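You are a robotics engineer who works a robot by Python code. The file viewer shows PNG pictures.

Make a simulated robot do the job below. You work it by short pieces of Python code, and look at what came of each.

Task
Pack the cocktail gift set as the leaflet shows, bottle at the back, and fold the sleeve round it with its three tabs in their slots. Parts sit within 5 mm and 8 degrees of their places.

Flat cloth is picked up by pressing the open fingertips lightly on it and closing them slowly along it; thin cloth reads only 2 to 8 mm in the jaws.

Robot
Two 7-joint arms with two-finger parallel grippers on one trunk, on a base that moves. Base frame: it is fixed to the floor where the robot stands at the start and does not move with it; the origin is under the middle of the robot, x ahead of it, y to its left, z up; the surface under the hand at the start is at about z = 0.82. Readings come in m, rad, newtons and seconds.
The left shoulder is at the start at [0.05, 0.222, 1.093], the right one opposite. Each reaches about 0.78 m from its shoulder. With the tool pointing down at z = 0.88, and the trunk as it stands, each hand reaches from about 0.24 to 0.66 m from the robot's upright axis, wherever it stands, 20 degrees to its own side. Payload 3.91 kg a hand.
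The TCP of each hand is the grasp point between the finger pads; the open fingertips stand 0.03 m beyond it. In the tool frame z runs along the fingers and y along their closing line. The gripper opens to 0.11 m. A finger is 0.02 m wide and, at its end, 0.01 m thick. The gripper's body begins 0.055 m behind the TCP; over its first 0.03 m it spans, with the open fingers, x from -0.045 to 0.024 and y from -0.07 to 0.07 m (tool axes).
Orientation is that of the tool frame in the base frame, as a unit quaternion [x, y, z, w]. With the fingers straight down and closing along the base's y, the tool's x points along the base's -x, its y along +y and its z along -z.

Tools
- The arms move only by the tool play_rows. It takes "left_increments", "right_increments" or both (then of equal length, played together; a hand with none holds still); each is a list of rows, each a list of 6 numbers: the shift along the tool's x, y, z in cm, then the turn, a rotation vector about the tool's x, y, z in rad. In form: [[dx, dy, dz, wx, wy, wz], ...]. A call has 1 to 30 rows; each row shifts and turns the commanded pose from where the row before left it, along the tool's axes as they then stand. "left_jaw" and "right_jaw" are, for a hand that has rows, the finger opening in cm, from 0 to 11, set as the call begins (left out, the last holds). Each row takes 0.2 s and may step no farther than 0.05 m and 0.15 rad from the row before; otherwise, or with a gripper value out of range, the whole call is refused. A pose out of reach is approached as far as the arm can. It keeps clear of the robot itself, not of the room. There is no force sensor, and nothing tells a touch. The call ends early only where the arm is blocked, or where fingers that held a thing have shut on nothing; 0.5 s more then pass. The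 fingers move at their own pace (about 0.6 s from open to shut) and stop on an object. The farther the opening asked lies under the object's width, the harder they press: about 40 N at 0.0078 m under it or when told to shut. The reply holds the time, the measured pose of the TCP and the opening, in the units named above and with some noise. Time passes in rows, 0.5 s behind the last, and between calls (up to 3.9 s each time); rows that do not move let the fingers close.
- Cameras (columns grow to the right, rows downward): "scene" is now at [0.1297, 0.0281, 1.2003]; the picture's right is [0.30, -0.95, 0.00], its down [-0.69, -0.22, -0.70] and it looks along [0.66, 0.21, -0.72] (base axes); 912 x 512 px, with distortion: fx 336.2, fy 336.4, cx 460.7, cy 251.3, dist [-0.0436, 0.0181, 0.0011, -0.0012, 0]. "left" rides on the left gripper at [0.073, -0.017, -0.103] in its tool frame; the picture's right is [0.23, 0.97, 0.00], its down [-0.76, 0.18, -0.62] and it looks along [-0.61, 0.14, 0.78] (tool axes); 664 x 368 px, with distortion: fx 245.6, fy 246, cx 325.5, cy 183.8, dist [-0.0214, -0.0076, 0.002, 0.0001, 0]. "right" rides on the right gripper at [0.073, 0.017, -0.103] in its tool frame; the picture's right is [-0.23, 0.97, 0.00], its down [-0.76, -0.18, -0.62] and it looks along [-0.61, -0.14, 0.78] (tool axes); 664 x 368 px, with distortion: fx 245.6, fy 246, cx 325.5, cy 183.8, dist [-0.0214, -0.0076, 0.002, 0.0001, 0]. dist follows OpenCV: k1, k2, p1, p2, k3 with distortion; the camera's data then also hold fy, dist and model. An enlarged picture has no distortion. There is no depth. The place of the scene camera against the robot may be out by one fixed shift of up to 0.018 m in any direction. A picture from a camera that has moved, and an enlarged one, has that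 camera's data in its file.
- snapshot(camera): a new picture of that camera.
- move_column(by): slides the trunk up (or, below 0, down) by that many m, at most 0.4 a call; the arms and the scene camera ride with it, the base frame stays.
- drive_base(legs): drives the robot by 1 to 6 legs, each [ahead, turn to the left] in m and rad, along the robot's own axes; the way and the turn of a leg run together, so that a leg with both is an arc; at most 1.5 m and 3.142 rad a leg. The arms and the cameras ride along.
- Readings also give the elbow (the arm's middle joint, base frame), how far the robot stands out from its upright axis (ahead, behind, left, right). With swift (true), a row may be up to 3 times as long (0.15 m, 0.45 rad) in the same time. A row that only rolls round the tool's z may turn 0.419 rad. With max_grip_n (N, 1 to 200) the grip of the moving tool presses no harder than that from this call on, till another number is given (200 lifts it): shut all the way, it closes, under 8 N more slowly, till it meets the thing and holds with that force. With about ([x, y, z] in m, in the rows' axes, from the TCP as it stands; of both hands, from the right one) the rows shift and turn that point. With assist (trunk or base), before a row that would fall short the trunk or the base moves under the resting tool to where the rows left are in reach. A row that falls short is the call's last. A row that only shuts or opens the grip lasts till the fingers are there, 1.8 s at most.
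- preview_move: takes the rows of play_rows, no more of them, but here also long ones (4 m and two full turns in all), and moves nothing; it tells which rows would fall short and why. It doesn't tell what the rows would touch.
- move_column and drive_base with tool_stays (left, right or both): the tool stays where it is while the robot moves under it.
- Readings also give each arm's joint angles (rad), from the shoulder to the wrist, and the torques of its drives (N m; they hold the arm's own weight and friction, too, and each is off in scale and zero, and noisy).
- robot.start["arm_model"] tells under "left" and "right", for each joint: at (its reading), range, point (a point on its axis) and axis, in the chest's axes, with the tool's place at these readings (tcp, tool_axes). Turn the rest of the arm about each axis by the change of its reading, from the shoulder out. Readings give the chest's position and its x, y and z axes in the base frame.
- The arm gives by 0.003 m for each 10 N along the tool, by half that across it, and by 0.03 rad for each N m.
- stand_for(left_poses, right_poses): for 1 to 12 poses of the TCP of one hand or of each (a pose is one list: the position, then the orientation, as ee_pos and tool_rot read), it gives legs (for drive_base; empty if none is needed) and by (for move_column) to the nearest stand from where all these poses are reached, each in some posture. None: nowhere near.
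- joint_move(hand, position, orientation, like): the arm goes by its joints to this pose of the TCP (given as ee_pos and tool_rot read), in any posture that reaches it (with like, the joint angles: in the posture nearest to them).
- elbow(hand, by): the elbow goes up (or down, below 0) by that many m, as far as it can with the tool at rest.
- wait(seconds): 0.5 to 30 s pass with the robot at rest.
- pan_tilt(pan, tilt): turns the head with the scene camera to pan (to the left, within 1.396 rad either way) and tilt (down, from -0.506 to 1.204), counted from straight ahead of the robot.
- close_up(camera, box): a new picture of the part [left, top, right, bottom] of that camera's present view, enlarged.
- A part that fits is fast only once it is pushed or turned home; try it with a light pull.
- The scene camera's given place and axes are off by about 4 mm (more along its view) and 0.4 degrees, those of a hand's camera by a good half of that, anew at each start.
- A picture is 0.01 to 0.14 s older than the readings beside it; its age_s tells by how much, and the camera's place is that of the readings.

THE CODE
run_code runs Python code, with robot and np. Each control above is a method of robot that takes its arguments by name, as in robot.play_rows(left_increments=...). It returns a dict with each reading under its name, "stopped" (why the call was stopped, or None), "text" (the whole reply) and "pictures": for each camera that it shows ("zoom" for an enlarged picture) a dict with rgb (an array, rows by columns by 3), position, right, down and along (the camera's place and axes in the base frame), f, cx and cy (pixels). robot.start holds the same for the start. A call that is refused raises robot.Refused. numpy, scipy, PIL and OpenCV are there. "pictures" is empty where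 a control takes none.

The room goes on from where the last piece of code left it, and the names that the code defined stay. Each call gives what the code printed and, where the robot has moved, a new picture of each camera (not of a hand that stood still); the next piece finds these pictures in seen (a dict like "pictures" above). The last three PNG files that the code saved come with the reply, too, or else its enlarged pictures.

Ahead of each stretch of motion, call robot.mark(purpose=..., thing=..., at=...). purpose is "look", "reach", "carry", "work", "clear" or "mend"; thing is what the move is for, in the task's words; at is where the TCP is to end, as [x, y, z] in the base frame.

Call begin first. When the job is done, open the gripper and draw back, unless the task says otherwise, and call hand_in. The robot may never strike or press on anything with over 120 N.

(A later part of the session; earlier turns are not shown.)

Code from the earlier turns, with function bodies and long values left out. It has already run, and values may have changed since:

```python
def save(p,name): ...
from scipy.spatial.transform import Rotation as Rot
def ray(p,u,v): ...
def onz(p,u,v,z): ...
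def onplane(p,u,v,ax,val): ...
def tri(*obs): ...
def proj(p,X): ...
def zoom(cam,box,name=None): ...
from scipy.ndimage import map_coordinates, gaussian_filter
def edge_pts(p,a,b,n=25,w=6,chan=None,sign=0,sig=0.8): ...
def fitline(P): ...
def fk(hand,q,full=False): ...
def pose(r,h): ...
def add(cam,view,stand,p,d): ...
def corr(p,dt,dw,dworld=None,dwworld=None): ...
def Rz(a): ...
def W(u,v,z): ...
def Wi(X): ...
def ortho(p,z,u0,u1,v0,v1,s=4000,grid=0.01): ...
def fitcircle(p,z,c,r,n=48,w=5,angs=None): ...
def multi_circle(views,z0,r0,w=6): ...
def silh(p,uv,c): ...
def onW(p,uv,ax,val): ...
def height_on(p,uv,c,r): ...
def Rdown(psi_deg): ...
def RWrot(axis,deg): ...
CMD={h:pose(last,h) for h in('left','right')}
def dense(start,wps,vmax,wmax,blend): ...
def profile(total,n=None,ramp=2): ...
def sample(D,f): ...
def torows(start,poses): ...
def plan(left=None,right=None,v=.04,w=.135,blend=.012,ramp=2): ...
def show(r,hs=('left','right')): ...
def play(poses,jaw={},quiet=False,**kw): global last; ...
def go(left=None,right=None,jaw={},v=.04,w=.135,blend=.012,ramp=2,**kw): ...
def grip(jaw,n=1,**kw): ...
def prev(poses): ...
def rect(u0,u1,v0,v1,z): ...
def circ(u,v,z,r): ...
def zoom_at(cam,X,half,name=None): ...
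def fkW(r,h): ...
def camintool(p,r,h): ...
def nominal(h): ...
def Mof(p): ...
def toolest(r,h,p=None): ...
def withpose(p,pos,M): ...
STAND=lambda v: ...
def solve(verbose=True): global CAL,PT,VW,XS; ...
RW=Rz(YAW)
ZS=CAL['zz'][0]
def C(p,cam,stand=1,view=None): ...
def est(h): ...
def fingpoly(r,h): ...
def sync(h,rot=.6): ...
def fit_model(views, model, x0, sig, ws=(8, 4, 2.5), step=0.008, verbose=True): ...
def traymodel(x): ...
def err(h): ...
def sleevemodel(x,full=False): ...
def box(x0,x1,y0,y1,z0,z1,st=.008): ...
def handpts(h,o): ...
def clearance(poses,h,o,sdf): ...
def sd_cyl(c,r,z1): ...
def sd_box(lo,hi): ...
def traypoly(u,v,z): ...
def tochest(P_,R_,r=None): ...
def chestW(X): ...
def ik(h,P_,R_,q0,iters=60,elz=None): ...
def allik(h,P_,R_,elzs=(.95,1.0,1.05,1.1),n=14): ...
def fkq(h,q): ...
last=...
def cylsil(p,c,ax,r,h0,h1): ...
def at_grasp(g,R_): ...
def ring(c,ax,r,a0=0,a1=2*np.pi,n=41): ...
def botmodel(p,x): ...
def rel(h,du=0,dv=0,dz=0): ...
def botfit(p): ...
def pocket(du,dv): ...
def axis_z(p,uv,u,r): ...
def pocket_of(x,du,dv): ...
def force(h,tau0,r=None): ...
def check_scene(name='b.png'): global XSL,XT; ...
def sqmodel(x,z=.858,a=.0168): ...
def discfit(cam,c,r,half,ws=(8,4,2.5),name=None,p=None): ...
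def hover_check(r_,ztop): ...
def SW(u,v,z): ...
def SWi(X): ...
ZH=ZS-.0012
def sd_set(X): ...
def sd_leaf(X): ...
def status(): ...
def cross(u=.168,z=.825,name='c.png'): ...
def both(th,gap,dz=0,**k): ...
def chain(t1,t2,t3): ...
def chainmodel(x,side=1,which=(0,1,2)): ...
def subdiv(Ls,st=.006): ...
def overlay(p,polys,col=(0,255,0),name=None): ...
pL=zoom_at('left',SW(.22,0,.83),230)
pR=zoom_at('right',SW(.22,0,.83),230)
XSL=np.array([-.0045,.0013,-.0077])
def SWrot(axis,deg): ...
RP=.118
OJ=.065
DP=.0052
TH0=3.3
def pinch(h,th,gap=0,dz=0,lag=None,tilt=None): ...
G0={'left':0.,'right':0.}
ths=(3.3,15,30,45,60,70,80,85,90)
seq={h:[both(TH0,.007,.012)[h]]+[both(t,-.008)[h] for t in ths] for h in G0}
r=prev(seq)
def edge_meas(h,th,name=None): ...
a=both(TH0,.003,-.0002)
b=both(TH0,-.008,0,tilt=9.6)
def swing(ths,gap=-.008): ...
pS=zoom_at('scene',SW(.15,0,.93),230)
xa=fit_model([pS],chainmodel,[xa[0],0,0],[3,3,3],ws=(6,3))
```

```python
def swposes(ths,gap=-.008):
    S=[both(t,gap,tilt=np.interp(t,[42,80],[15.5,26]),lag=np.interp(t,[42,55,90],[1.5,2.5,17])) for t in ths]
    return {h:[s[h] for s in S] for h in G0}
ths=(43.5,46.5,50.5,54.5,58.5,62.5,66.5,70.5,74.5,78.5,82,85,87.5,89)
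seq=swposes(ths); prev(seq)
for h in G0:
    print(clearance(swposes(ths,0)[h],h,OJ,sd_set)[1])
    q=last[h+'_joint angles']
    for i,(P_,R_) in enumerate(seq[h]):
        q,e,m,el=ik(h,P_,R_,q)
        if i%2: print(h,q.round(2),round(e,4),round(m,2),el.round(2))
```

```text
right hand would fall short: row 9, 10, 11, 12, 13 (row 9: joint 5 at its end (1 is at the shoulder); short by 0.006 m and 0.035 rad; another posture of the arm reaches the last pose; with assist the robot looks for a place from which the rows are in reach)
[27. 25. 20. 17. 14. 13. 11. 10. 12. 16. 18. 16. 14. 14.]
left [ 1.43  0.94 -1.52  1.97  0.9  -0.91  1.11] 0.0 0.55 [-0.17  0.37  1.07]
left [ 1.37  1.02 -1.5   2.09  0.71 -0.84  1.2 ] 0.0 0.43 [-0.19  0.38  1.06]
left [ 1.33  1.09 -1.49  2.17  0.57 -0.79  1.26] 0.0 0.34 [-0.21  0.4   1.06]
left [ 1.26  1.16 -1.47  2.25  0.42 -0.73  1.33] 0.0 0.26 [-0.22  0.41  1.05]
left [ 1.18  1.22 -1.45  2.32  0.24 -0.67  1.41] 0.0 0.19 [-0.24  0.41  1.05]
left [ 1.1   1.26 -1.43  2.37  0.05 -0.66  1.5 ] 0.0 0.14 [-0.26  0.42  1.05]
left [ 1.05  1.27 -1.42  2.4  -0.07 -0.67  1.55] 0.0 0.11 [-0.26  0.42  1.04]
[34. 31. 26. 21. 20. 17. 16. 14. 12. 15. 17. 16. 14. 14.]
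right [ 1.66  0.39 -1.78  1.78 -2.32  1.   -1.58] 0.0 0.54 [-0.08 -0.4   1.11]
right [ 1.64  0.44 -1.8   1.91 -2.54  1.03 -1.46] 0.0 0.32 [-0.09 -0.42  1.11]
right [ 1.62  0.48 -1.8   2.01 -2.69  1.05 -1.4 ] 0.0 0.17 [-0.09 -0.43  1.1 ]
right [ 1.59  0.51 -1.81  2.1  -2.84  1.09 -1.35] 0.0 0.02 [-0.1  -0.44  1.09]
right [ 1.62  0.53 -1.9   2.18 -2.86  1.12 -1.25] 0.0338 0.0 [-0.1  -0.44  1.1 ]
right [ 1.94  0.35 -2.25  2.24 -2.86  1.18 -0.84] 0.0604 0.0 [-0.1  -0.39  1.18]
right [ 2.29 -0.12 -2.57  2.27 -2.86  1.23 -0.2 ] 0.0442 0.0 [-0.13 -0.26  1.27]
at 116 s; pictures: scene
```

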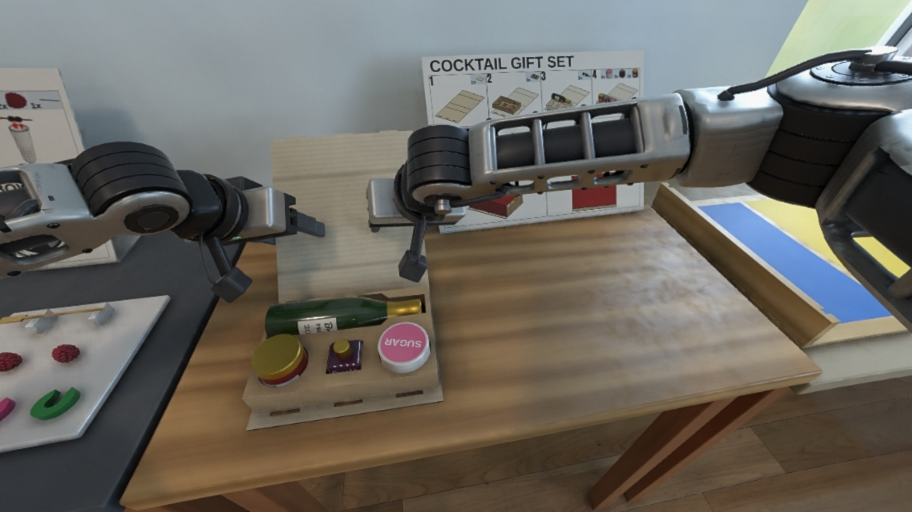

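```python
def swposes(ths,gap=-.008):
    S=[both(t,gap,tilt=np.interp(t,[42,72],[15.5,25]),lag=t-np.interp(t,[42,56,66,88],[40.5,53,57,58.5])) for t in ths]
    return {h:[s[h] for s in S] for h in G0}
ths=(43.5,46.5,50.5,54.5,58.5,62.5,66.5,70.5,74.5,78.5,82,85,87.5,89)
r=prev(swposes(ths)); assert r['text'].startswith('every')
for h in G0: print(clearance(swposes(ths,0)[h],h,OJ,sd_set)[1])
play(swposes(ths))
status(); cross(.08,.94); check_scene(None)
pS=zoom_at('scene',SW(.07,0,.98),330)
xa=fit_model([pS],lambda x:chainmodel([x[0],0,0]),[86],[10],ws=(20,10,4,2.5))
xa=fit_model([pS],chainmodel,[xa[0],0,0],[3,3,3],ws=(6,3))
overlay(pS,chainmodel(xa),name='a.png');
```

```text
every row is in reach
[27. 26. 21. 18. 16. 16. 17. 19. 23. 26. 30. 33. 36. 38.]
[34. 31. 27. 22. 21. 21. 20. 24. 26. 27. 30. 32. 36. 38.]
14 rows
left W [0.038  0.0885 0.957 ] err mm [ 0.8  6.5 -0.7] rot err deg [0.81 0.17 1.37] open 0.0657 
   q [1.286, 1.251, -1.459, 2.372, 0.525, -0.77, 1.3] tau [5.99, -2.59, 5.55, 5.53, 0.06, 2.57, 0.06] elbow [-0.2489  0.4178  1.0654]
right W [ 0.0391 -0.0845  0.9562] err mm [ 2.9 -4.4 -2.2] rot err deg [-0.88 -0.01 -1.47] open 0.066 
   q [1.616, 0.545, -1.798, 2.22, -2.766, 1.166, -1.339] tau [10.97, -5.42, 7.7, 2.85, -1.74, -2.8, 0.12] elbow [-0.1028 -0.4435  1.0998]
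t 119.6 chest [0.1115, 0.3005, 1.0949] stopped None
left tip [0.0786 0.1055 0.9357] F [ -0.8 -10.9   1.3]
right tip [ 0.0796 -0.1047  0.9348] F [-0.5 12.1  6.3]
sleeve [-0.0066  0.0023 -0.0028] tray [-0.0075  0.0006 -0.0087] rel [-0.0008 -0.0016 -0.006 ]
fit [92.2083] n 58 inl 33
fit [88.6043  4.6601  0.2003] n 58 inl 51
at 120 s; pictures: scene, right, left, c.png, a.png
```

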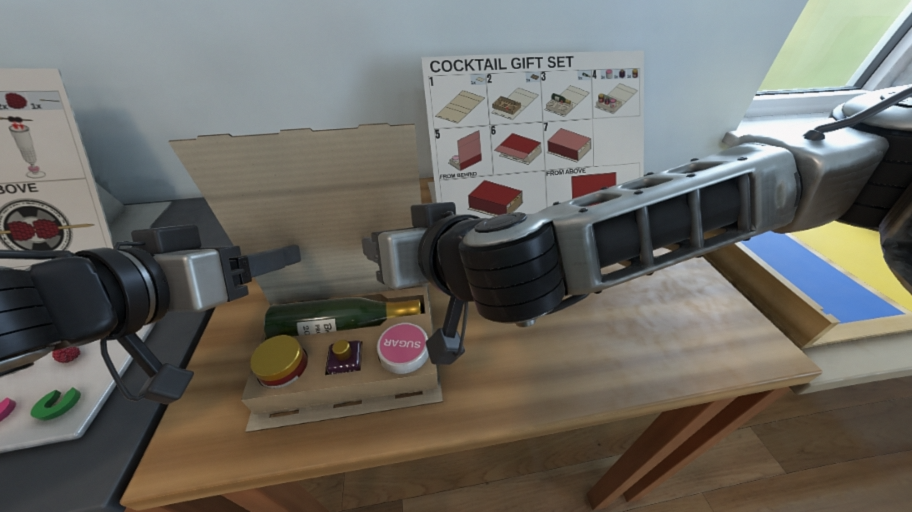

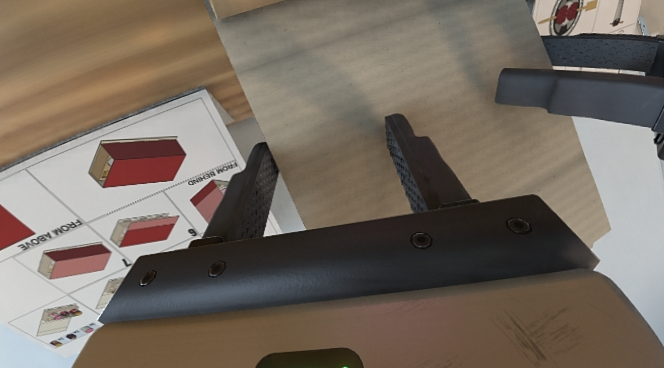

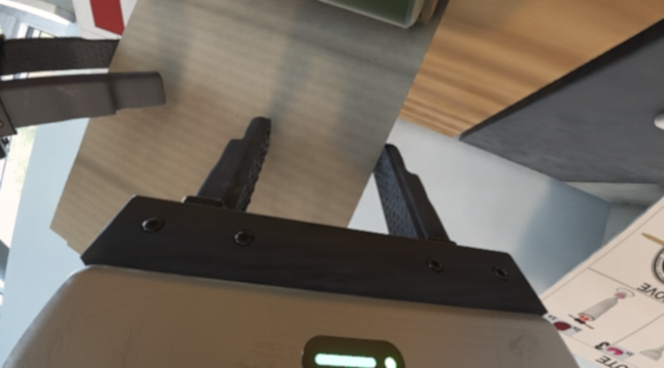

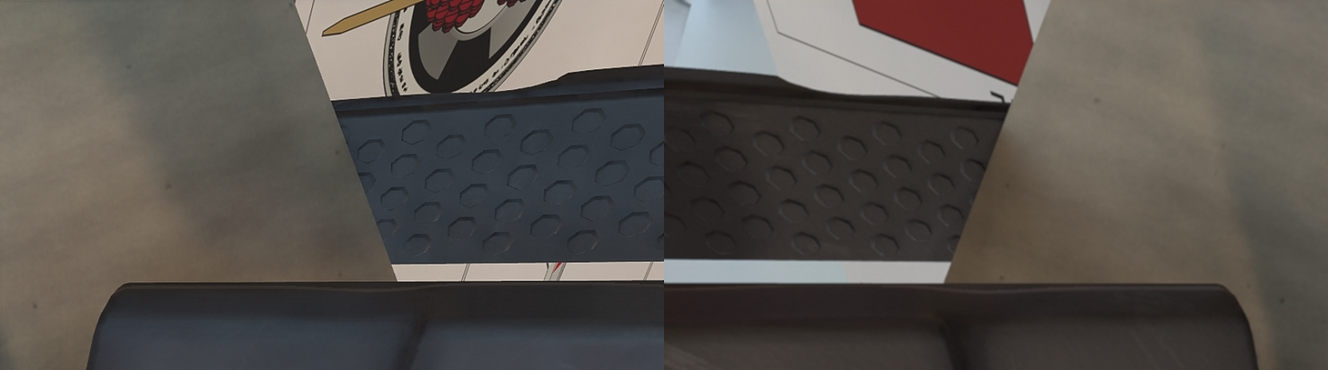

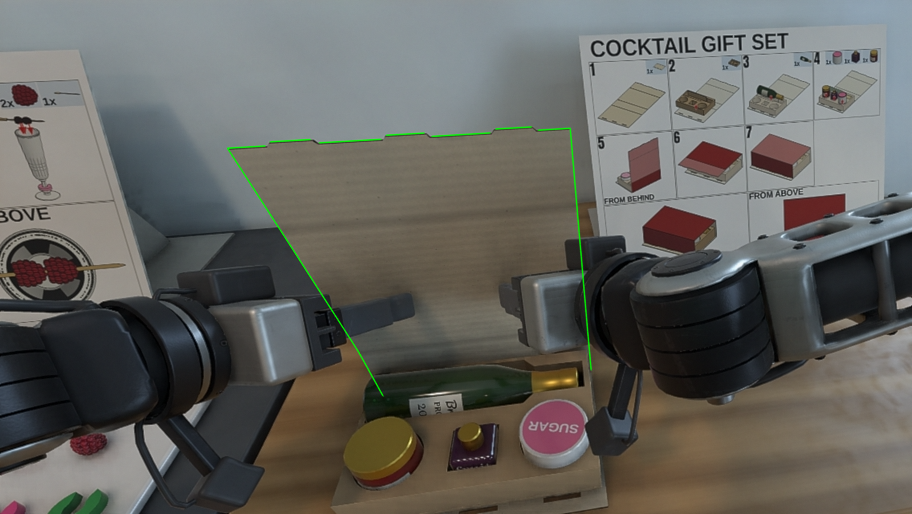

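```python
robot.mark(purpose="clear",thing="sleeve's side edges",at=swposes([72],.0)['right'][0][0].tolist())
S=[swposes([t],g) for t,g in((89,-.005),(87.5,-.002),(84,-.0005),(80,0),(76,0),(73,0),(72,0))]
play({h:[s[h][0] for s in S] for h in G0})
status(); check_scene(None)
pS=zoom_at('scene',SW(.07,0,.98),330)
def scan(p,model,cands,w=1.5):
    g=[gaussian_filter(p['rgb'][...,c].astype(float),w,order=o) for o in((0,1),(1,0)) for c in range(3)]; out=[]
    for x in cands:
        s=0
        for L in subdiv(model(x),.004):
            a=proj(p,L); t=a[-1]-a[0]; t/=np.linalg.norm(t)+1e-9
            v=[map_coordinates(k,[a[:,1],a[:,0]],order=1) for k in g]
            s+=np.minimum(np.sqrt(sum((v[c]*-t[1]+v[3+c]*t[0])**2 for c in range(3))),6).sum()
        out.append(s)
    return cands[int(np.argmax(out))]
x0=scan(pS,chainmodel,[[t,0,0] for t in np.arange(20,95,.5)]); print(x0)
xa=fit_model([pS],chainmodel,x0,[3,3,3],ws=(6,3))
overlay(pS,chainmodel(xa),name='a.png'); cross(.11,.935)
```

```text
7 rows
left W [0.0731 0.0924 0.9522] err mm [2.4 1.3 0.1] rot err deg [ 0.32  0.05 -0.03] open 0.0642 
   q [1.307, 1.199, -1.464, 2.231, 0.634, -0.686, 1.194] tau [6.11, 0.24, 5.89, 1.48, -0.33, 0.65, 0.02] elbow [-0.2351  0.4149  1.0657]
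right W [ 0.0708 -0.0879  0.9527] err mm [ 0.6 -0.9 -0.1] rot err deg [ 0.   -0.46 -0.14] open 0.0643 
   q [1.613, 0.565, -1.798, 2.107, -2.74, 1.012, -1.398] tau [11.85, -0.39, 4.8, -0.27, -0.74, -0.24, 0.02] elbow [-0.1049 -0.448   1.1018]
t 121.3 chest [0.1114, 0.3005, 1.0948] stopped None
left tip [0.1131 0.1068 0.9308] F [ 4.2 -3.5 -1.3]
right tip [ 0.1123 -0.1064  0.9305] F [1.8 0.2 2.8]
sleeve [-0.0068  0.0031  0.003 ] tray [-0.0077  0.0014 -0.0027] rel [-0.0009 -0.0017 -0.0057]
[np.float64(73.5), 0, 0]
fit [70.3671  4.7483  1.6772] n 77 inl 64
at 121 s; pictures: scene, right, left, a.png, c.png
```

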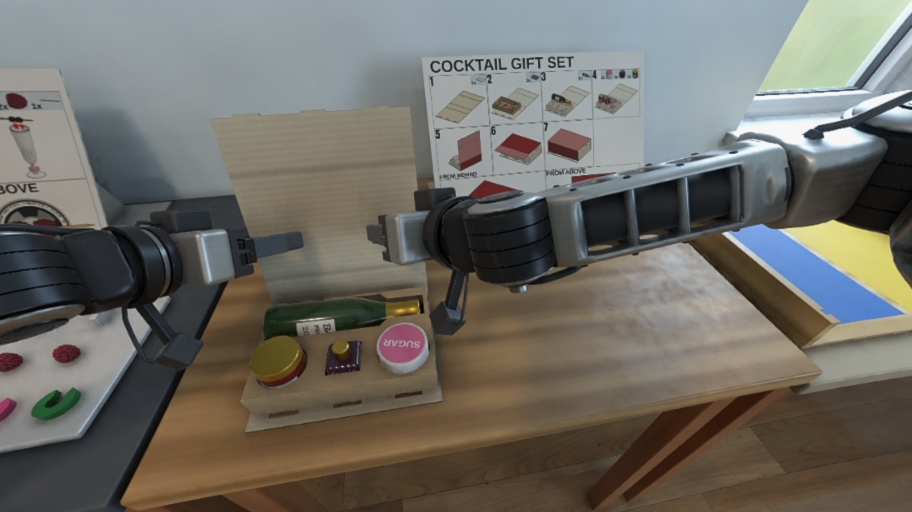

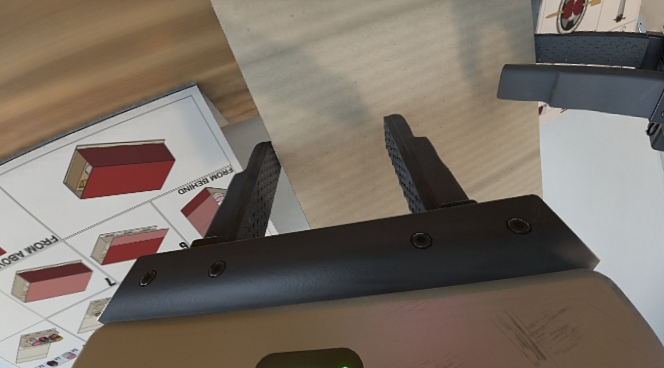

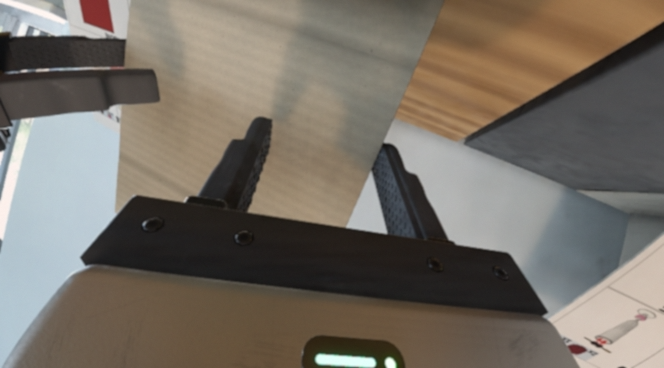

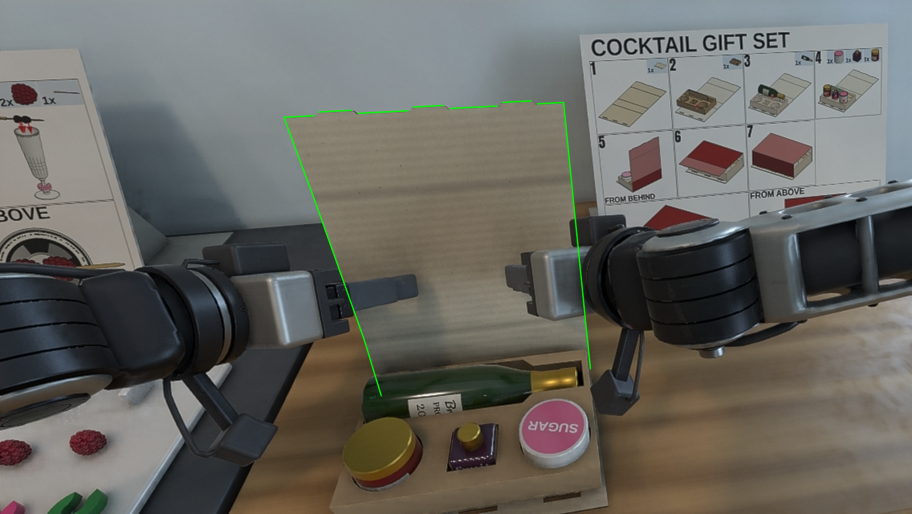

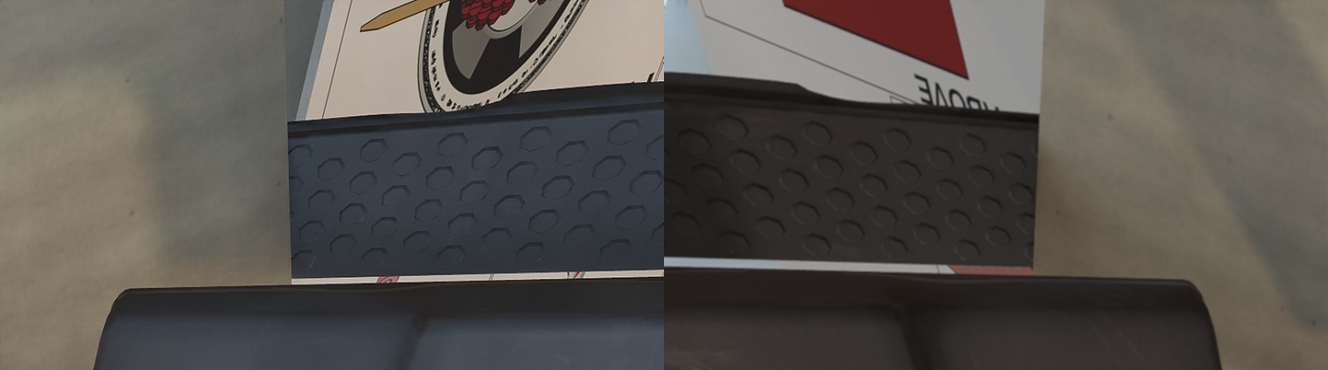

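```python
RG=.0165; GT=10; GD=.013
def hold(t1,t2,t3,out=0,tilt=None,h='left'):
    p,a=chain(t1,t2,t3); tilt=GT if tilt is None else tilt
    e=np.array([np.cos(a[2]),0,np.sin(a[2])]); c=p[2]+RG*e[[0,2]]; t=np.radians(tilt)
    z=np.array([0,-1.,0])*np.cos(t)+e*np.sin(t); x=-e*np.cos(t)+np.array([0,-1.,0])*np.sin(t)
    R_=RW@Rz(XSL[2])@np.array([x,np.cross(z,x),z]).T
    return (SW(c[0],.108-GD,c[1])-R_[:,2]*(.03+out),R_)
states=[(70,5,1),(85,20,1),(85,60,1),(85,85,1),(70,105,1),(60,115,1),(70,85,50),(70,85,110),(85,85,90),(90,90,90)]
q=np.array([1.3,.9,-1.3,.8,-.3,1.5,1.8])
for s in states:
    P_,R_=hold(*s); q,e,m,el=ik('left',P_,R_,q); print(s,q.round(2),round(e,4),round(m,2),el.round(2),'wrist',Wi(P_-R_[:,2]*.19).round(3))
go(left=[rel('left',-.004,.02,.002)],v=.012)
pS=zoom_at('scene',SW(.07,0,.98),330)
x0=scan(pS,chainmodel,[[t,3,0] for t in np.arange(20,95,.5)]); print(x0)
xa=fit_model([pS],chainmodel,x0,[3,3,3],ws=(6,3))
overlay(pS,chainmodel(xa),name='a.png'); cross(.11,.935); status()
```

```text
(70, 5, 1) [ 1.15  0.88 -1.17  1.14 -0.07  1.32  1.71] 0.0 0.69 [-0.17  0.36  1.02] wrist [0.116 0.315 0.996]
(85, 20, 1) [ 0.94  1.13 -1.04  1.57 -0.06  1.25  1.18] 0.0 0.76 [-0.24  0.4   1.02] wrist [0.038 0.315 1.   ]
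(85, 60, 1) [ 0.64  1.29 -0.94  1.79 -0.12  1.28  0.33] 0.0 0.73 [-0.29  0.42  1.02] wrist [-0.029  0.315  0.954]
(85, 85, 1) [ 0.5   1.27 -0.94  1.77 -0.23  1.29 -0.21] 0.0 0.72 [-0.3   0.42  1.01] wrist [-0.049  0.315  0.907]
(70, 105, 1) [ 0.51  1.2  -0.94  1.68 -0.28  1.32 -0.28] 0.0 0.69 [-0.29  0.41  0.99] wrist [-0.033  0.315  0.893]
(60, 115, 1) [ 0.54  1.16 -0.94  1.63 -0.3   1.34 -0.26] 0.0 0.67 [-0.28  0.41  0.99] wrist [-0.023  0.315  0.888]
(70, 85, 50) [ 0.55  1.24 -0.81  1.76 -0.35  1.28 -0.59] 0.0 0.73 [-0.29  0.42  1.01] wrist [-0.023  0.315  0.95 ]
(70, 85, 110) [ 0.37  1.27 -0.62  1.84 -0.46  1.11 -1.55] 0.0 0.67 [-0.3   0.42  1.01] wrist [-0.041  0.315  0.963]
(85, 85, 90) [ 0.25  1.31 -0.64  1.88 -0.42  1.09 -1.61] 0.0 0.63 [-0.32  0.43  1.01] wrist [-0.066  0.315  0.931]
(90, 90, 90) [ 0.17  1.3  -0.62  1.87 -0.43  1.05 -1.85] 0.0 0.64 [-0.32  0.43  1.01] wrist [-0.078  0.315  0.908]
4 rows
left W [0.0667 0.1127 0.9552] err mm [-0.   1.7  1.1] rot err deg [ 0.23  0.16 -0.11] open 0.0644 
   q [1.314, 1.274, -1.468, 2.239, 0.691, -0.632, 1.133] tau [6.12, 0.99, 5.81, 0.79, -0.34, 0.59, -0.02] elbow [-0.2527  0.4203  1.0698]
t 122.4 chest [0.1114, 0.3005, 1.0948] stopped None
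[np.float64(70.5), 3, 0]
fit [69.5663  4.281   1.852 ] n 75 inl 68
left tip [0.1093 0.1255 0.9328] F [ 5.1 -3.2 -1.6]
right tip [ 0.1121 -0.1083  0.9306] F [1.6 1.  2.8]
at 122 s; pictures: scene, left, a.png, c.png
```

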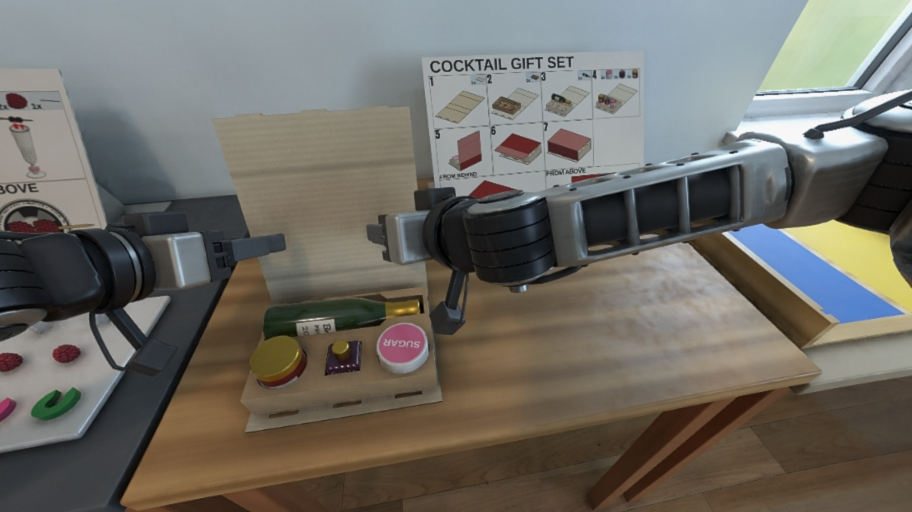

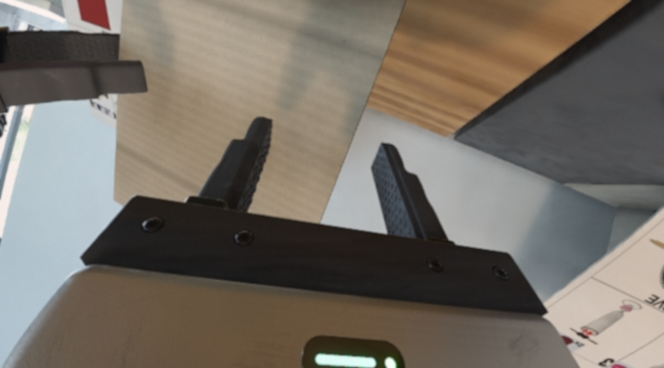

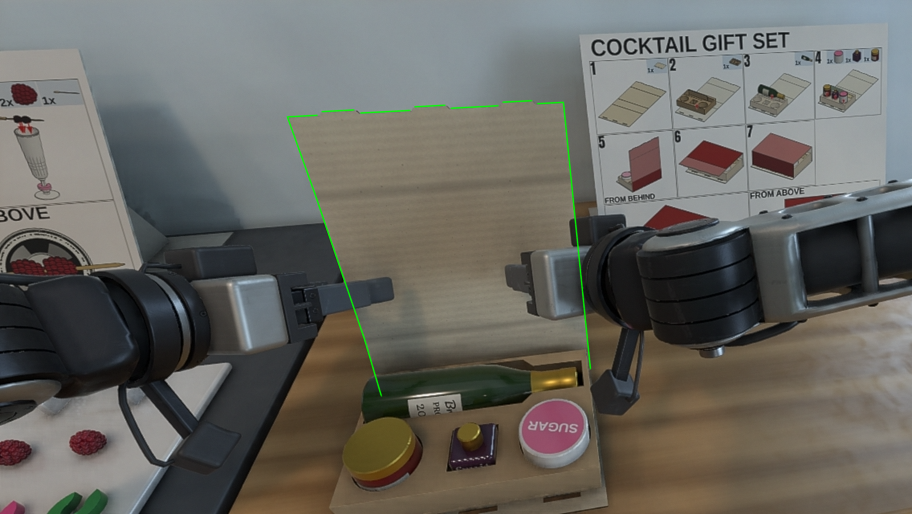

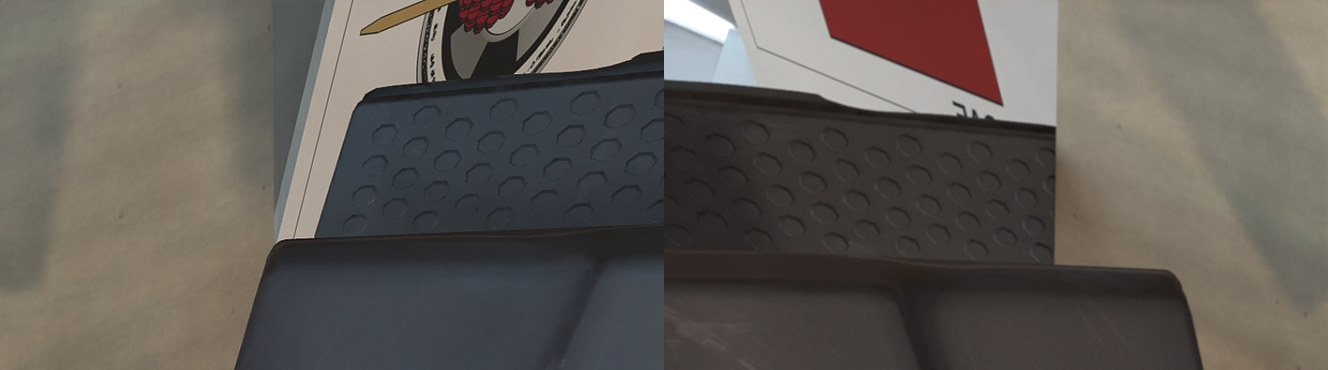

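```python
def sd_chain(x):
    p,a=chain(*x)
    def f(X):
        X=(X-np.r_[XSL[:2],0])@Rz(XSL[2]); Q=X[:,[0,2]]; d=[]
        for A_,B_ in zip(p[:-1],p[1:]):
            t=np.clip((Q-A_)@(B_-A_)/((B_-A_)@(B_-A_)),0,1); d.append(np.linalg.norm(Q-A_-t[:,None]*(B_-A_),axis=1))
        return np.hypot(np.min(d,0),np.maximum(np.abs(X[:,1])-.108,0))
    return f
XA=xa.copy()
Pm,Rm=hold(*XA,out=.035); qm,e,m,el=ik('left',Pm,Rm,[1.15,.88,-1.17,1.14,-.07,1.32,1.71],elz=1.04); print(qm,e,el)
q0=np.array(last['left_joint angles']); path=[fkq('left',q0+(qm-q0)*f) for f in np.linspace(0,1,14)]
print(np.array([Wi(p[0]) for p in path]).T.round(3))
print('sheet',clearance(path,'left',OJ,sd_chain(XA)));print('flute',clearance(path,'left',OJ,sd_cyl([.0126,.6],.03,1.03)).min(1));print('other leaflet',clearance(path,'left',OJ,sd_box([.225,.41,.8],[.45,.9,1.12])))
```

```text
[ 1.2748  0.9118 -1.4224  1.0222  0.0868  1.4388  1.6293] 4.834394584616622e-06 [-0.1669  0.3634  1.04  ]
[[0.068 0.094 0.116 0.134 0.147 0.157 0.163 0.166 0.165 0.162 0.156 0.148 0.138 0.126]
 [0.112 0.109 0.108 0.108 0.109 0.111 0.114 0.117 0.122 0.127 0.134 0.142 0.151 0.162]
 [0.955 0.97  0.986 1.001 1.014 1.025 1.034 1.04  1.043 1.044 1.041 1.037 1.03  1.022]]
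sheet [[ 18.   4.   0.   0.   0.   0.   0.   0.   0.   0.   0.   9.  21.  38.]
 [ 79.  64.  52.  42.  33.  30.  30.  34.  41.  50.  61.  74.  87. 101.]]
flute [358. 182.]
other leaflet [[288. 276. 264. 253. 245. 238. 232. 227. 222. 218. 213. 209. 204. 199.]
 [265. 250. 236. 223. 211. 199. 186. 171. 151. 131. 111.  93.  77.  63.]]
at 122 s; pictures: none, as the robot has not moved
```

```python
Pm,Rm=hold(*XA,out=.04); qm,e,m,el=ik('left',Pm,Rm,qm,elz=1.04)
for du,dv,dz in((0,.06,.03),(0,.08,.03),(0,.10,.03),(-.03,.07,.03),(.02,.10,.04)):
    Pi,Ri=rel('left',du,dv,dz); qi,e,m,el=ik('left',Pi,Ri,q0)
    path=[fkq('left',qi+(qm-qi)*f) for f in np.linspace(0,1,14)]
    print(du,dv,dz,qi.round(2),el.round(2),'\n sheet',clearance(path,'left',.04,sd_chain(XA)).min(0),'flute',clearance(path,'left',OJ,sd_cyl([.0126,.6],.03,1.03)).min(),'leaflet',clearance(path,'left',OJ,sd_box([.225,.41,.8],[.45,.9,1.12])).min())
```

```text
0 0.06 0.03 [ 1.43  1.45 -1.49  2.2   1.08 -0.53  0.77] [-0.3   0.43  1.09] 
 sheet [36. 24. 23. 29. 33. 35. 35. 34. 28. 19. 14. 17. 22. 32.] flute 178.0 leaflet 62.0
0 0.08 0.03 [ 1.44  1.5  -1.5   2.16  1.21 -0.49  0.64] [-0.31  0.44  1.09] 
 sheet [50. 45. 47. 52. 55. 55. 55. 50. 43. 32. 23. 22. 24. 32.] flute 178.0 leaflet 62.0
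0 0.1 0.03 [ 1.44  1.54 -1.5   2.13  1.35 -0.47  0.48] [-0.33  0.44  1.09] 
 sheet [67. 67. 72. 78. 80. 79. 76. 70. 59. 45. 32. 27. 26. 32.] flute 170.0 leaflet 62.0
-0.03 0.07 0.03 [ 1.41  1.57 -1.48  2.29  1.1  -0.51  0.75] [-0.33  0.44  1.09] 
 sheet [66. 48. 39. 36. 36. 36. 36. 34. 30. 23. 21. 22. 24. 32.] flute 178.0 leaflet 62.0
0.02 0.1 0.04 [ 1.49  1.48 -1.51  2.06  1.4  -0.5   0.44] [-0.31  0.44  1.09] 
 sheet [61. 67. 77. 83. 85. 86. 84. 78. 68. 52. 34. 26. 26. 32.] flute 174.0 leaflet 62.0
at 122 s; pictures: none, as the robot has not moved
```

```python
robot.mark(purpose="reach",thing="sleeve's front panel (tab end)",at=hold(*XA)[0].tolist())
go(left=[rel('left',-.01,.09,.03)],jaw={'left':4.0})
last=robot.joint_move(hand='left',position=Pm.tolist(),orientation=Rot.from_matrix(Rm).as_quat().tolist(),like=qm.tolist())
CMD['left']=(Pm,Rm); show(last,['left'])
check_scene(None)
pS=zoom_at('scene',SW(.07,0,.98),330); pL=zoom_at('left',SW(.12,.05,1.03),300); pR=zoom_at('right',SW(.11,0,.96),330)
xa=fit_model([pS],chainmodel,XA,[3,3,3],ws=(8,4,2.5))
overlay(pS,chainmodel(xa)+fingpoly(last,'left'),name='a.png');overlay(pL,chainmodel(xa)+fingpoly(last,'left'),name='b.png');overlay(pR,chainmodel(xa),name='c.png');
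```

```text
5 rows
left W [0.0576 0.2034 0.9841] err mm [ 0.8  2.3 -0. ] rot err deg [ 0.12 -0.26 -0.22] open 0.0396 
   q [1.391, 1.548, -1.459, 2.175, 1.274, -0.469, 0.55] tau [5.45, 0.8, 5.94, 0.22, -0.19, 0.65, 0.08] elbow [-0.3304  0.4406  1.0931]
t 123.8 chest [0.1113, 0.3005, 1.0948] stopped None
Traceback (most recent call last):
  File "code73", line 4, in <module>
    last=robot.joint_move(hand='left',position=Pm.tolist(),orientation=Rot.from_matrix(Rm).as_quat().tolist(),like=qm.tolist())
Refused: it found no way there; nothing moved
at 124 s; pictures: scene, left
```

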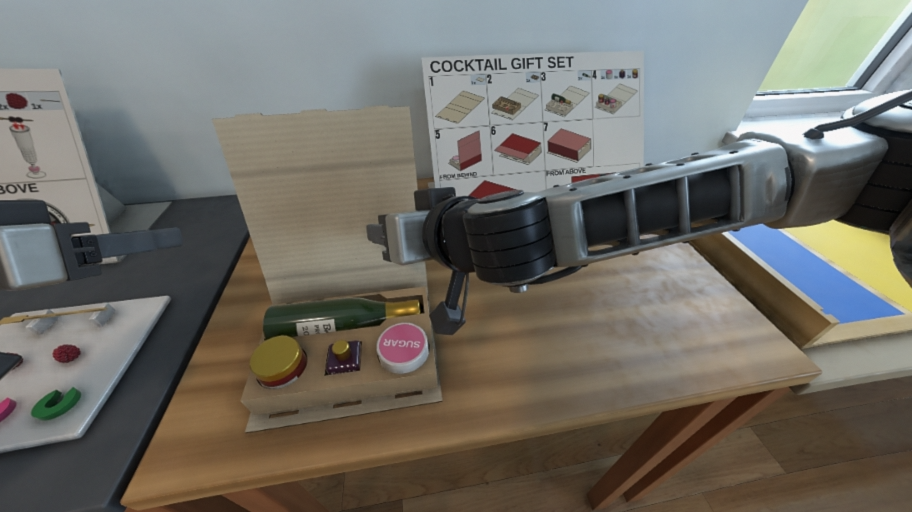

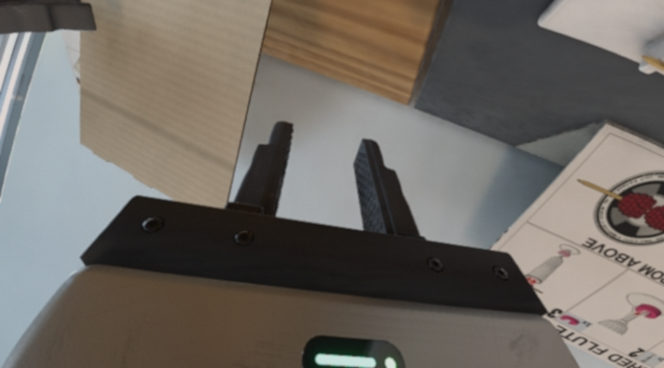

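```python
q0=np.array(last['left_joint angles']); qi=q0+(qm-q0)*.55; Pi,Ri=fkq('left',qi); print(qi,Wi(Pi),clearance([(Pi,Ri)],'left',.04,sd_chain(XA)).T)
last=robot.joint_move(hand='left',position=Pi.tolist(),orientation=Rot.from_matrix(Ri).as_quat().tolist(),like=qi.tolist())
Ri=Rot.from_matrix(Ri).as_matrix()
CMD['left']=(Pi,Ri); show(last,['left'])
pl=plan(left=[hold(*XA,out=.048),hold(*XA,out=.026)],blend=.006)
print(clearance(pl['left'],'left',.04,sd_chain(XA)))
r=prev(pl); prev({'left':pl['left'][::2]+[hold(*XA)]+[hold(*s) for s in states[1:]]})
```

```text
[ 1.327   1.1988 -1.4398  1.5326  0.6216  0.5894  1.1436] [0.1705 0.2021 1.089 ] [[58. 84.]]
left W [0.1706 0.2014 1.0892] err mm [ 0.1 -0.7  0.2] rot err deg [-0.18  0.26  0.13] open 0.0396 
   q [1.293, 1.196, -1.389, 1.534, 0.588, 0.576, 1.173] tau [8.57, 1.63, 6.54, 0.54, 0.49, 0.4, -0.05] elbow [-0.2367  0.4112  1.0609]
t 125.7 chest [0.1102, 0.3002, 1.0932] stopped None
[[ 54.  46.  40.  37.  37.  37.  31.  23.]
 [ 88.  95. 105. 114. 116. 115. 105.  92.]]
every row is in reach
every row is in reach
at 126 s; pictures: scene, left
```

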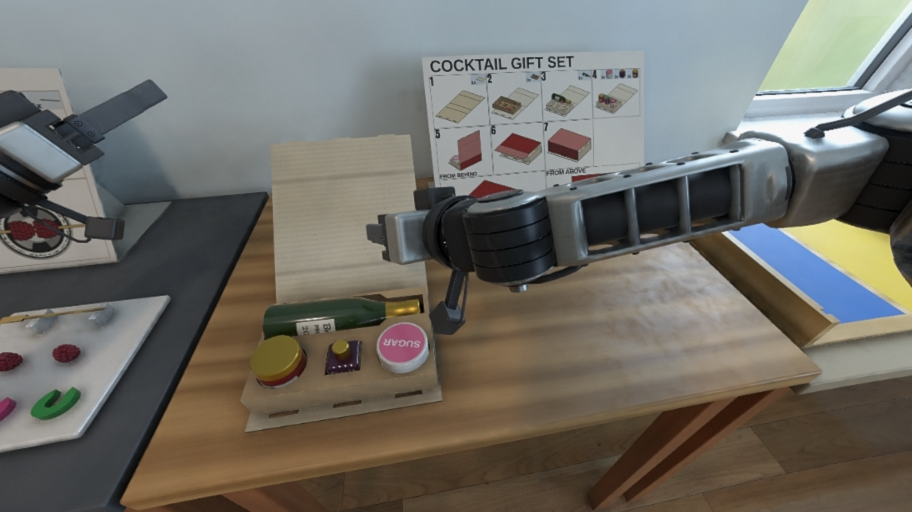

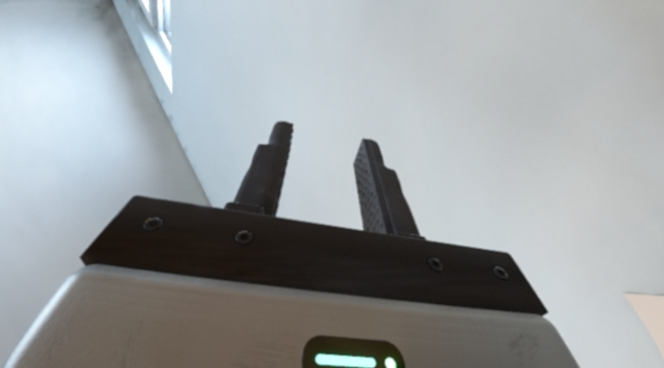

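```python
check_scene()
pS=zoom_at('scene',SW(.16,0,.92),200); pR=zoom_at('right',SW(.16,0,.9),300)
x0=scan(pS,chainmodel,[[t,0,0] for t in np.arange(20,95,.5)]); print(x0)
xa=fit_model([pS],chainmodel,x0,[3,3,3],ws=(6,3)); xb=fit_model([pR],chainmodel,x0,[3,3,3],ws=(8,4,3)); xc=fit_model([pS,pR],chainmodel,x0,[3,3,3],ws=(8,4,3))
overlay(pS,chainmodel(xc),name='a.png');overlay(pR,chainmodel(xc),name='c.png')
XA=xc.copy()
for o in(0,.025):
    P_,R_=hold(*XA,out=o); print(ik('left',P_,R_,qm),Wi(P_-R_[:,2]*.19),np.linalg.norm(Wi(P_-R_[:,2]*.19)-chestW([.05,.222,0])))
```

```text
sleeve [-0.0064  0.0031  0.0032] tray [-0.0072  0.0016 -0.0021] rel [-0.0008 -0.0015 -0.0053]
[np.float64(24.0), 0, 0]
fit [23.6089 -0.0407  1.7775] n 71 inl 66
fit [23.7492 -0.3442  2.4485] n 69 inl 52
fit [23.7218 -0.2628  2.1027] n 137 inl 115
(array([ 1.247 ,  0.4982, -1.5838,  0.4349,  0.1296,  1.4405,  2.3654]), np.float64(0.05478376822708061), np.float64(0.40000000000000013), array([-0.1026,  0.2636,  1.0068])) [0.2313 0.3155 0.8934] 0.6487346085217981
(array([ 1.2411,  0.5365, -1.582 ,  0.4349,  0.1278,  1.4763,  2.3652]), np.float64(0.058305313216947596), np.float64(0.4000000000000001), array([-0.1077,  0.274 ,  1.0069])) [0.2273 0.3401 0.8916] 0.652713767152643
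at 126 s; pictures: b.png, a.png, c.png
```

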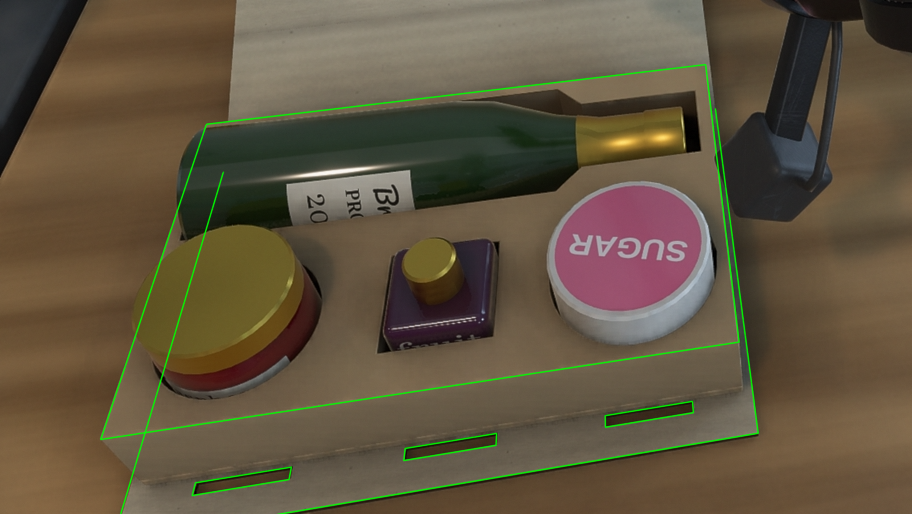

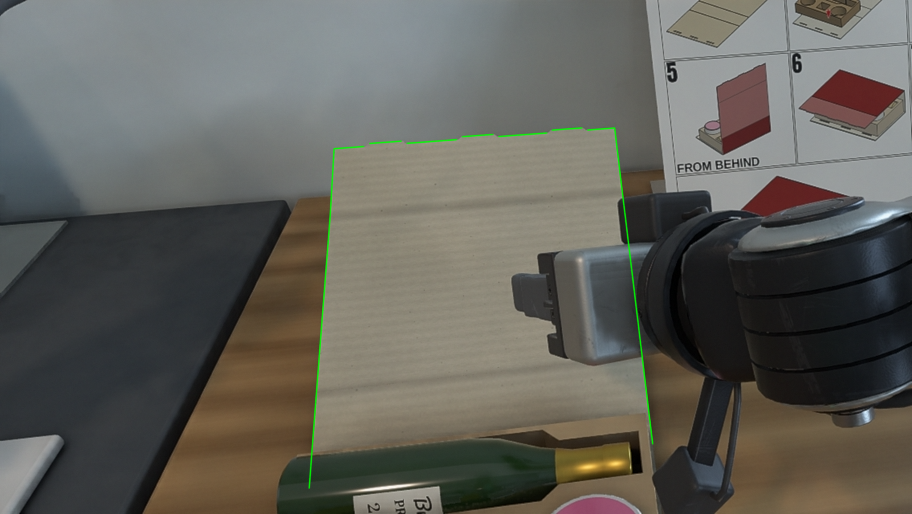

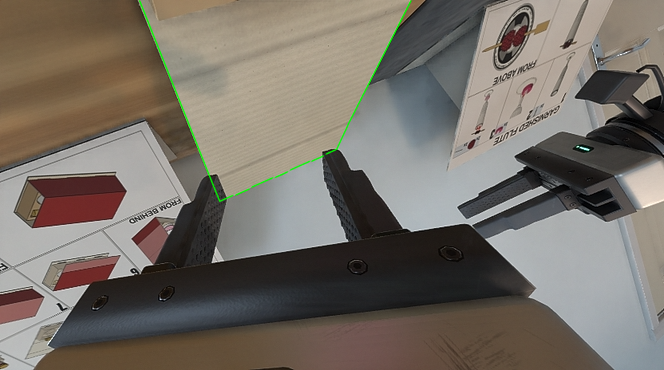

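```python
OF=.026
def fork(th,r,gt,beta,depth,gap=0,out=0,extra=0,o=None):
    o=OF if o is None else o
    t=np.radians(th); e=np.array([np.cos(t),0,np.sin(t)]); n=np.array([-np.sin(t),0,np.cos(t)])
    c=np.array([.07,.108,ZH])+r*e-(.0012+gap)*n+np.array([0,out,0])
    t=np.radians(th+extra); e=np.array([np.cos(t),0,np.sin(t)]); n=np.array([-np.sin(t),0,np.cos(t)])
    b=np.radians(beta); g=np.radians(gt); z0=np.array([0,-1.,0])*np.cos(b)-n*np.sin(b)
    z=z0*np.cos(g)+e*np.sin(g); x=-e*np.cos(g)+z0*np.sin(g)
    R_=RW@Rz(XSL[2])@np.array([x,np.cross(z,x),z]).T
    return (SW(*c)-R_@np.array([0,o/2,.03-depth]),R_)
def forkat(th): return fork(th,np.interp(th,[26,76],[.165,.2215]),np.interp(th,[30,70],[20,GT]),np.interp(th,[26,60],[22,0]),np.interp(th,[50,78],[.022,.016]),extra=np.interp(th,[24,78],[0,3]))
pre=fork(23.6,.165,20,22,.022,.004,.04); ent=fork(23.6,.165,20,22,.022,.004)
seq=[pre,ent]+[forkat(t) for t in(26,35,45,55,65,78)]
q=last['left_joint angles']
for P_,R_ in seq: q,e,m,el=ik('left',P_,R_,q); print(q.round(2),round(e,4),el.round(2),Wi(P_-R_[:,2]*.19).round(3))
pl=plan(left=[(pre[0]+RW@np.array([-.01,.025,.03]),pre[1]),pre],right=[rel('right',-.03,-.06,.02),(W(-.07,-.22,.96),Rdown(180))],blend=.012)
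allp=pl['left']+seq
print('set',clearance(allp,'left',OF,sd_set).min(0));print('plate',clearance(allp,'left',OF,sd_box([-.08,.33,.8],[.12,.5,.852])).min(0));print('leaflet',clearance(allp,'left',OF,sd_box([.225,.41,.8],[.45,.9,1.12])).min(0))
print('sheet',clearance(pl['left']+[ent],'left',OF,sd_chain(XA))); print('right',clearance(pl['right'],'right',OJ,sd_set).min(0))
r=prev(pl); r=prev({'left':pl['left'][::3]+seq,'right':[pl['right'][-1]]*len(pl['left'][::3]+seq)})
```

```text
[ 1.42  0.79 -1.94  0.95  0.3   0.92  2.19] 0.0 [-0.14  0.34  1.05] [0.121 0.319 0.93 ]
[ 1.42  0.77 -1.92  1.05  0.32  0.8   2.17] 0.0 [-0.13  0.33  1.05] [0.121 0.279 0.93 ]
[ 1.43  0.8  -1.9   1.1   0.32  0.78  2.12] 0.0 [-0.14  0.34  1.05] [0.115 0.279 0.936]
[ 1.37  0.81 -1.81  1.07  0.35  0.91  1.98] 0.0 [-0.14  0.34  1.05] [0.117 0.288 0.936]
[ 1.36  0.8  -1.74  1.01  0.35  1.09  1.87] 0.0 [-0.14  0.34  1.04] [0.125 0.297 0.943]
[ 1.36  0.8  -1.7   0.98  0.32  1.27  1.77] 0.0 [-0.14  0.34  1.04] [0.131 0.304 0.956]
[ 1.39  0.85 -1.67  1.05  0.27  1.33  1.65] 0.0 [-0.15  0.35  1.05] [0.125 0.309 0.979]
[ 1.42  1.   -1.64  1.29  0.22  1.28  1.45] 0.0 [-0.18  0.38  1.06] [0.091 0.312 1.004]
set [97. 91. 89. 90. 90. 85. 78. 71. 61. 38. 22. 14. 14. 14. 23. 38. 41. 47. 62. 80.]
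plate [111. 107. 101.  97.  92.  89.  84.  73.  62.  49.  36.  29.  29.  37.  42.  37.  40.  48.  70.  98.]
leaflet [114. 113. 114. 108. 103.  99.  96.  93.  92.  84.  84.  85.  85. 106. 112. 103.  90.  77.  76. 100.]
sheet [[191. 178. 158. 138. 120. 102.  85.  69.  56.  39.  23.  13.   5.]
 [147. 143. 138. 133. 129. 126. 123. 121. 120. 110.  93.  83.  46.]]
right [31. 44. 70. 74. 71. 69. 65. 62. 62. 71. 79. 80.]
every row is in reach
every row is in reach
at 126 s; pictures: scene
```

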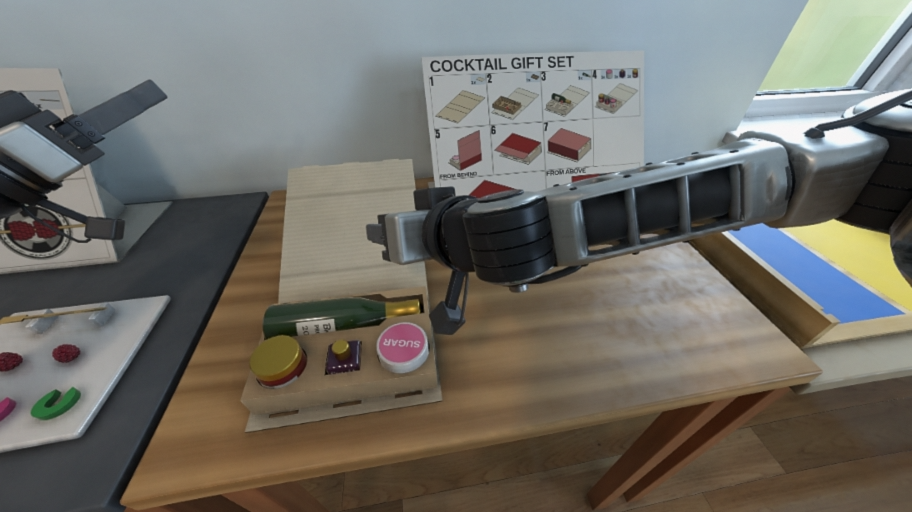

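```python
robot.mark(purpose="reach",thing="sleeve's left edge",at=ent[0].tolist())
play(pl,jaw={'left':2.6,'right':0},max_grip_n=20)
pL=zoom_at('left',SW(.22,.09,.885),200); pS=zoom_at('scene',SW(.2,.08,.89),150)
xa=fit_model([pS],chainmodel,XA,[3,3,3],ws=(6,3))
overlay(pL,chainmodel(xa)+fingpoly(last,'left'),name='a.png');overlay(pS,chainmodel(xa)+fingpoly(last,'left'),name='b.png')
print(Wi(est('left')[0])-Wi(CMD['left'][0]))
```

```text
12 rows
left W [0.2089 0.1538 0.8946] err mm [ 1.  -0.1  0. ] rot err deg [ 0.05  0.13 -0.02] open 0.0261 
   q [1.396, 0.799, -1.887, 0.96, 0.255, 0.915, 2.213] tau [10.73, 1.05, 5.18, -0.81, 0.77, 0.26, -0.06] elbow [-0.1426  0.3386  1.0479]
right W [-0.0711 -0.2191  0.9588] err mm [-1.1  0.9 -1.2] rot err deg [-0.11 -0.23  0.14] open 0.0 
   q [1.97, 0.752, -1.801, 2.159, -1.306, 1.454, -1.799] tau [9.49, -1.02, 3.93, -2.36, -0.09, -0.24, 0.1] elbow [-0.1553 -0.4945  1.1776]
t 128.8 chest [0.1116, 0.3003, 1.0925] stopped None
fit [23.7471 -2.1851  2.0738] n 84 inl 84
[ 0.0007 -0.001   0.0005]
at 129 s; pictures: scene, right, left, a.png, b.png
```

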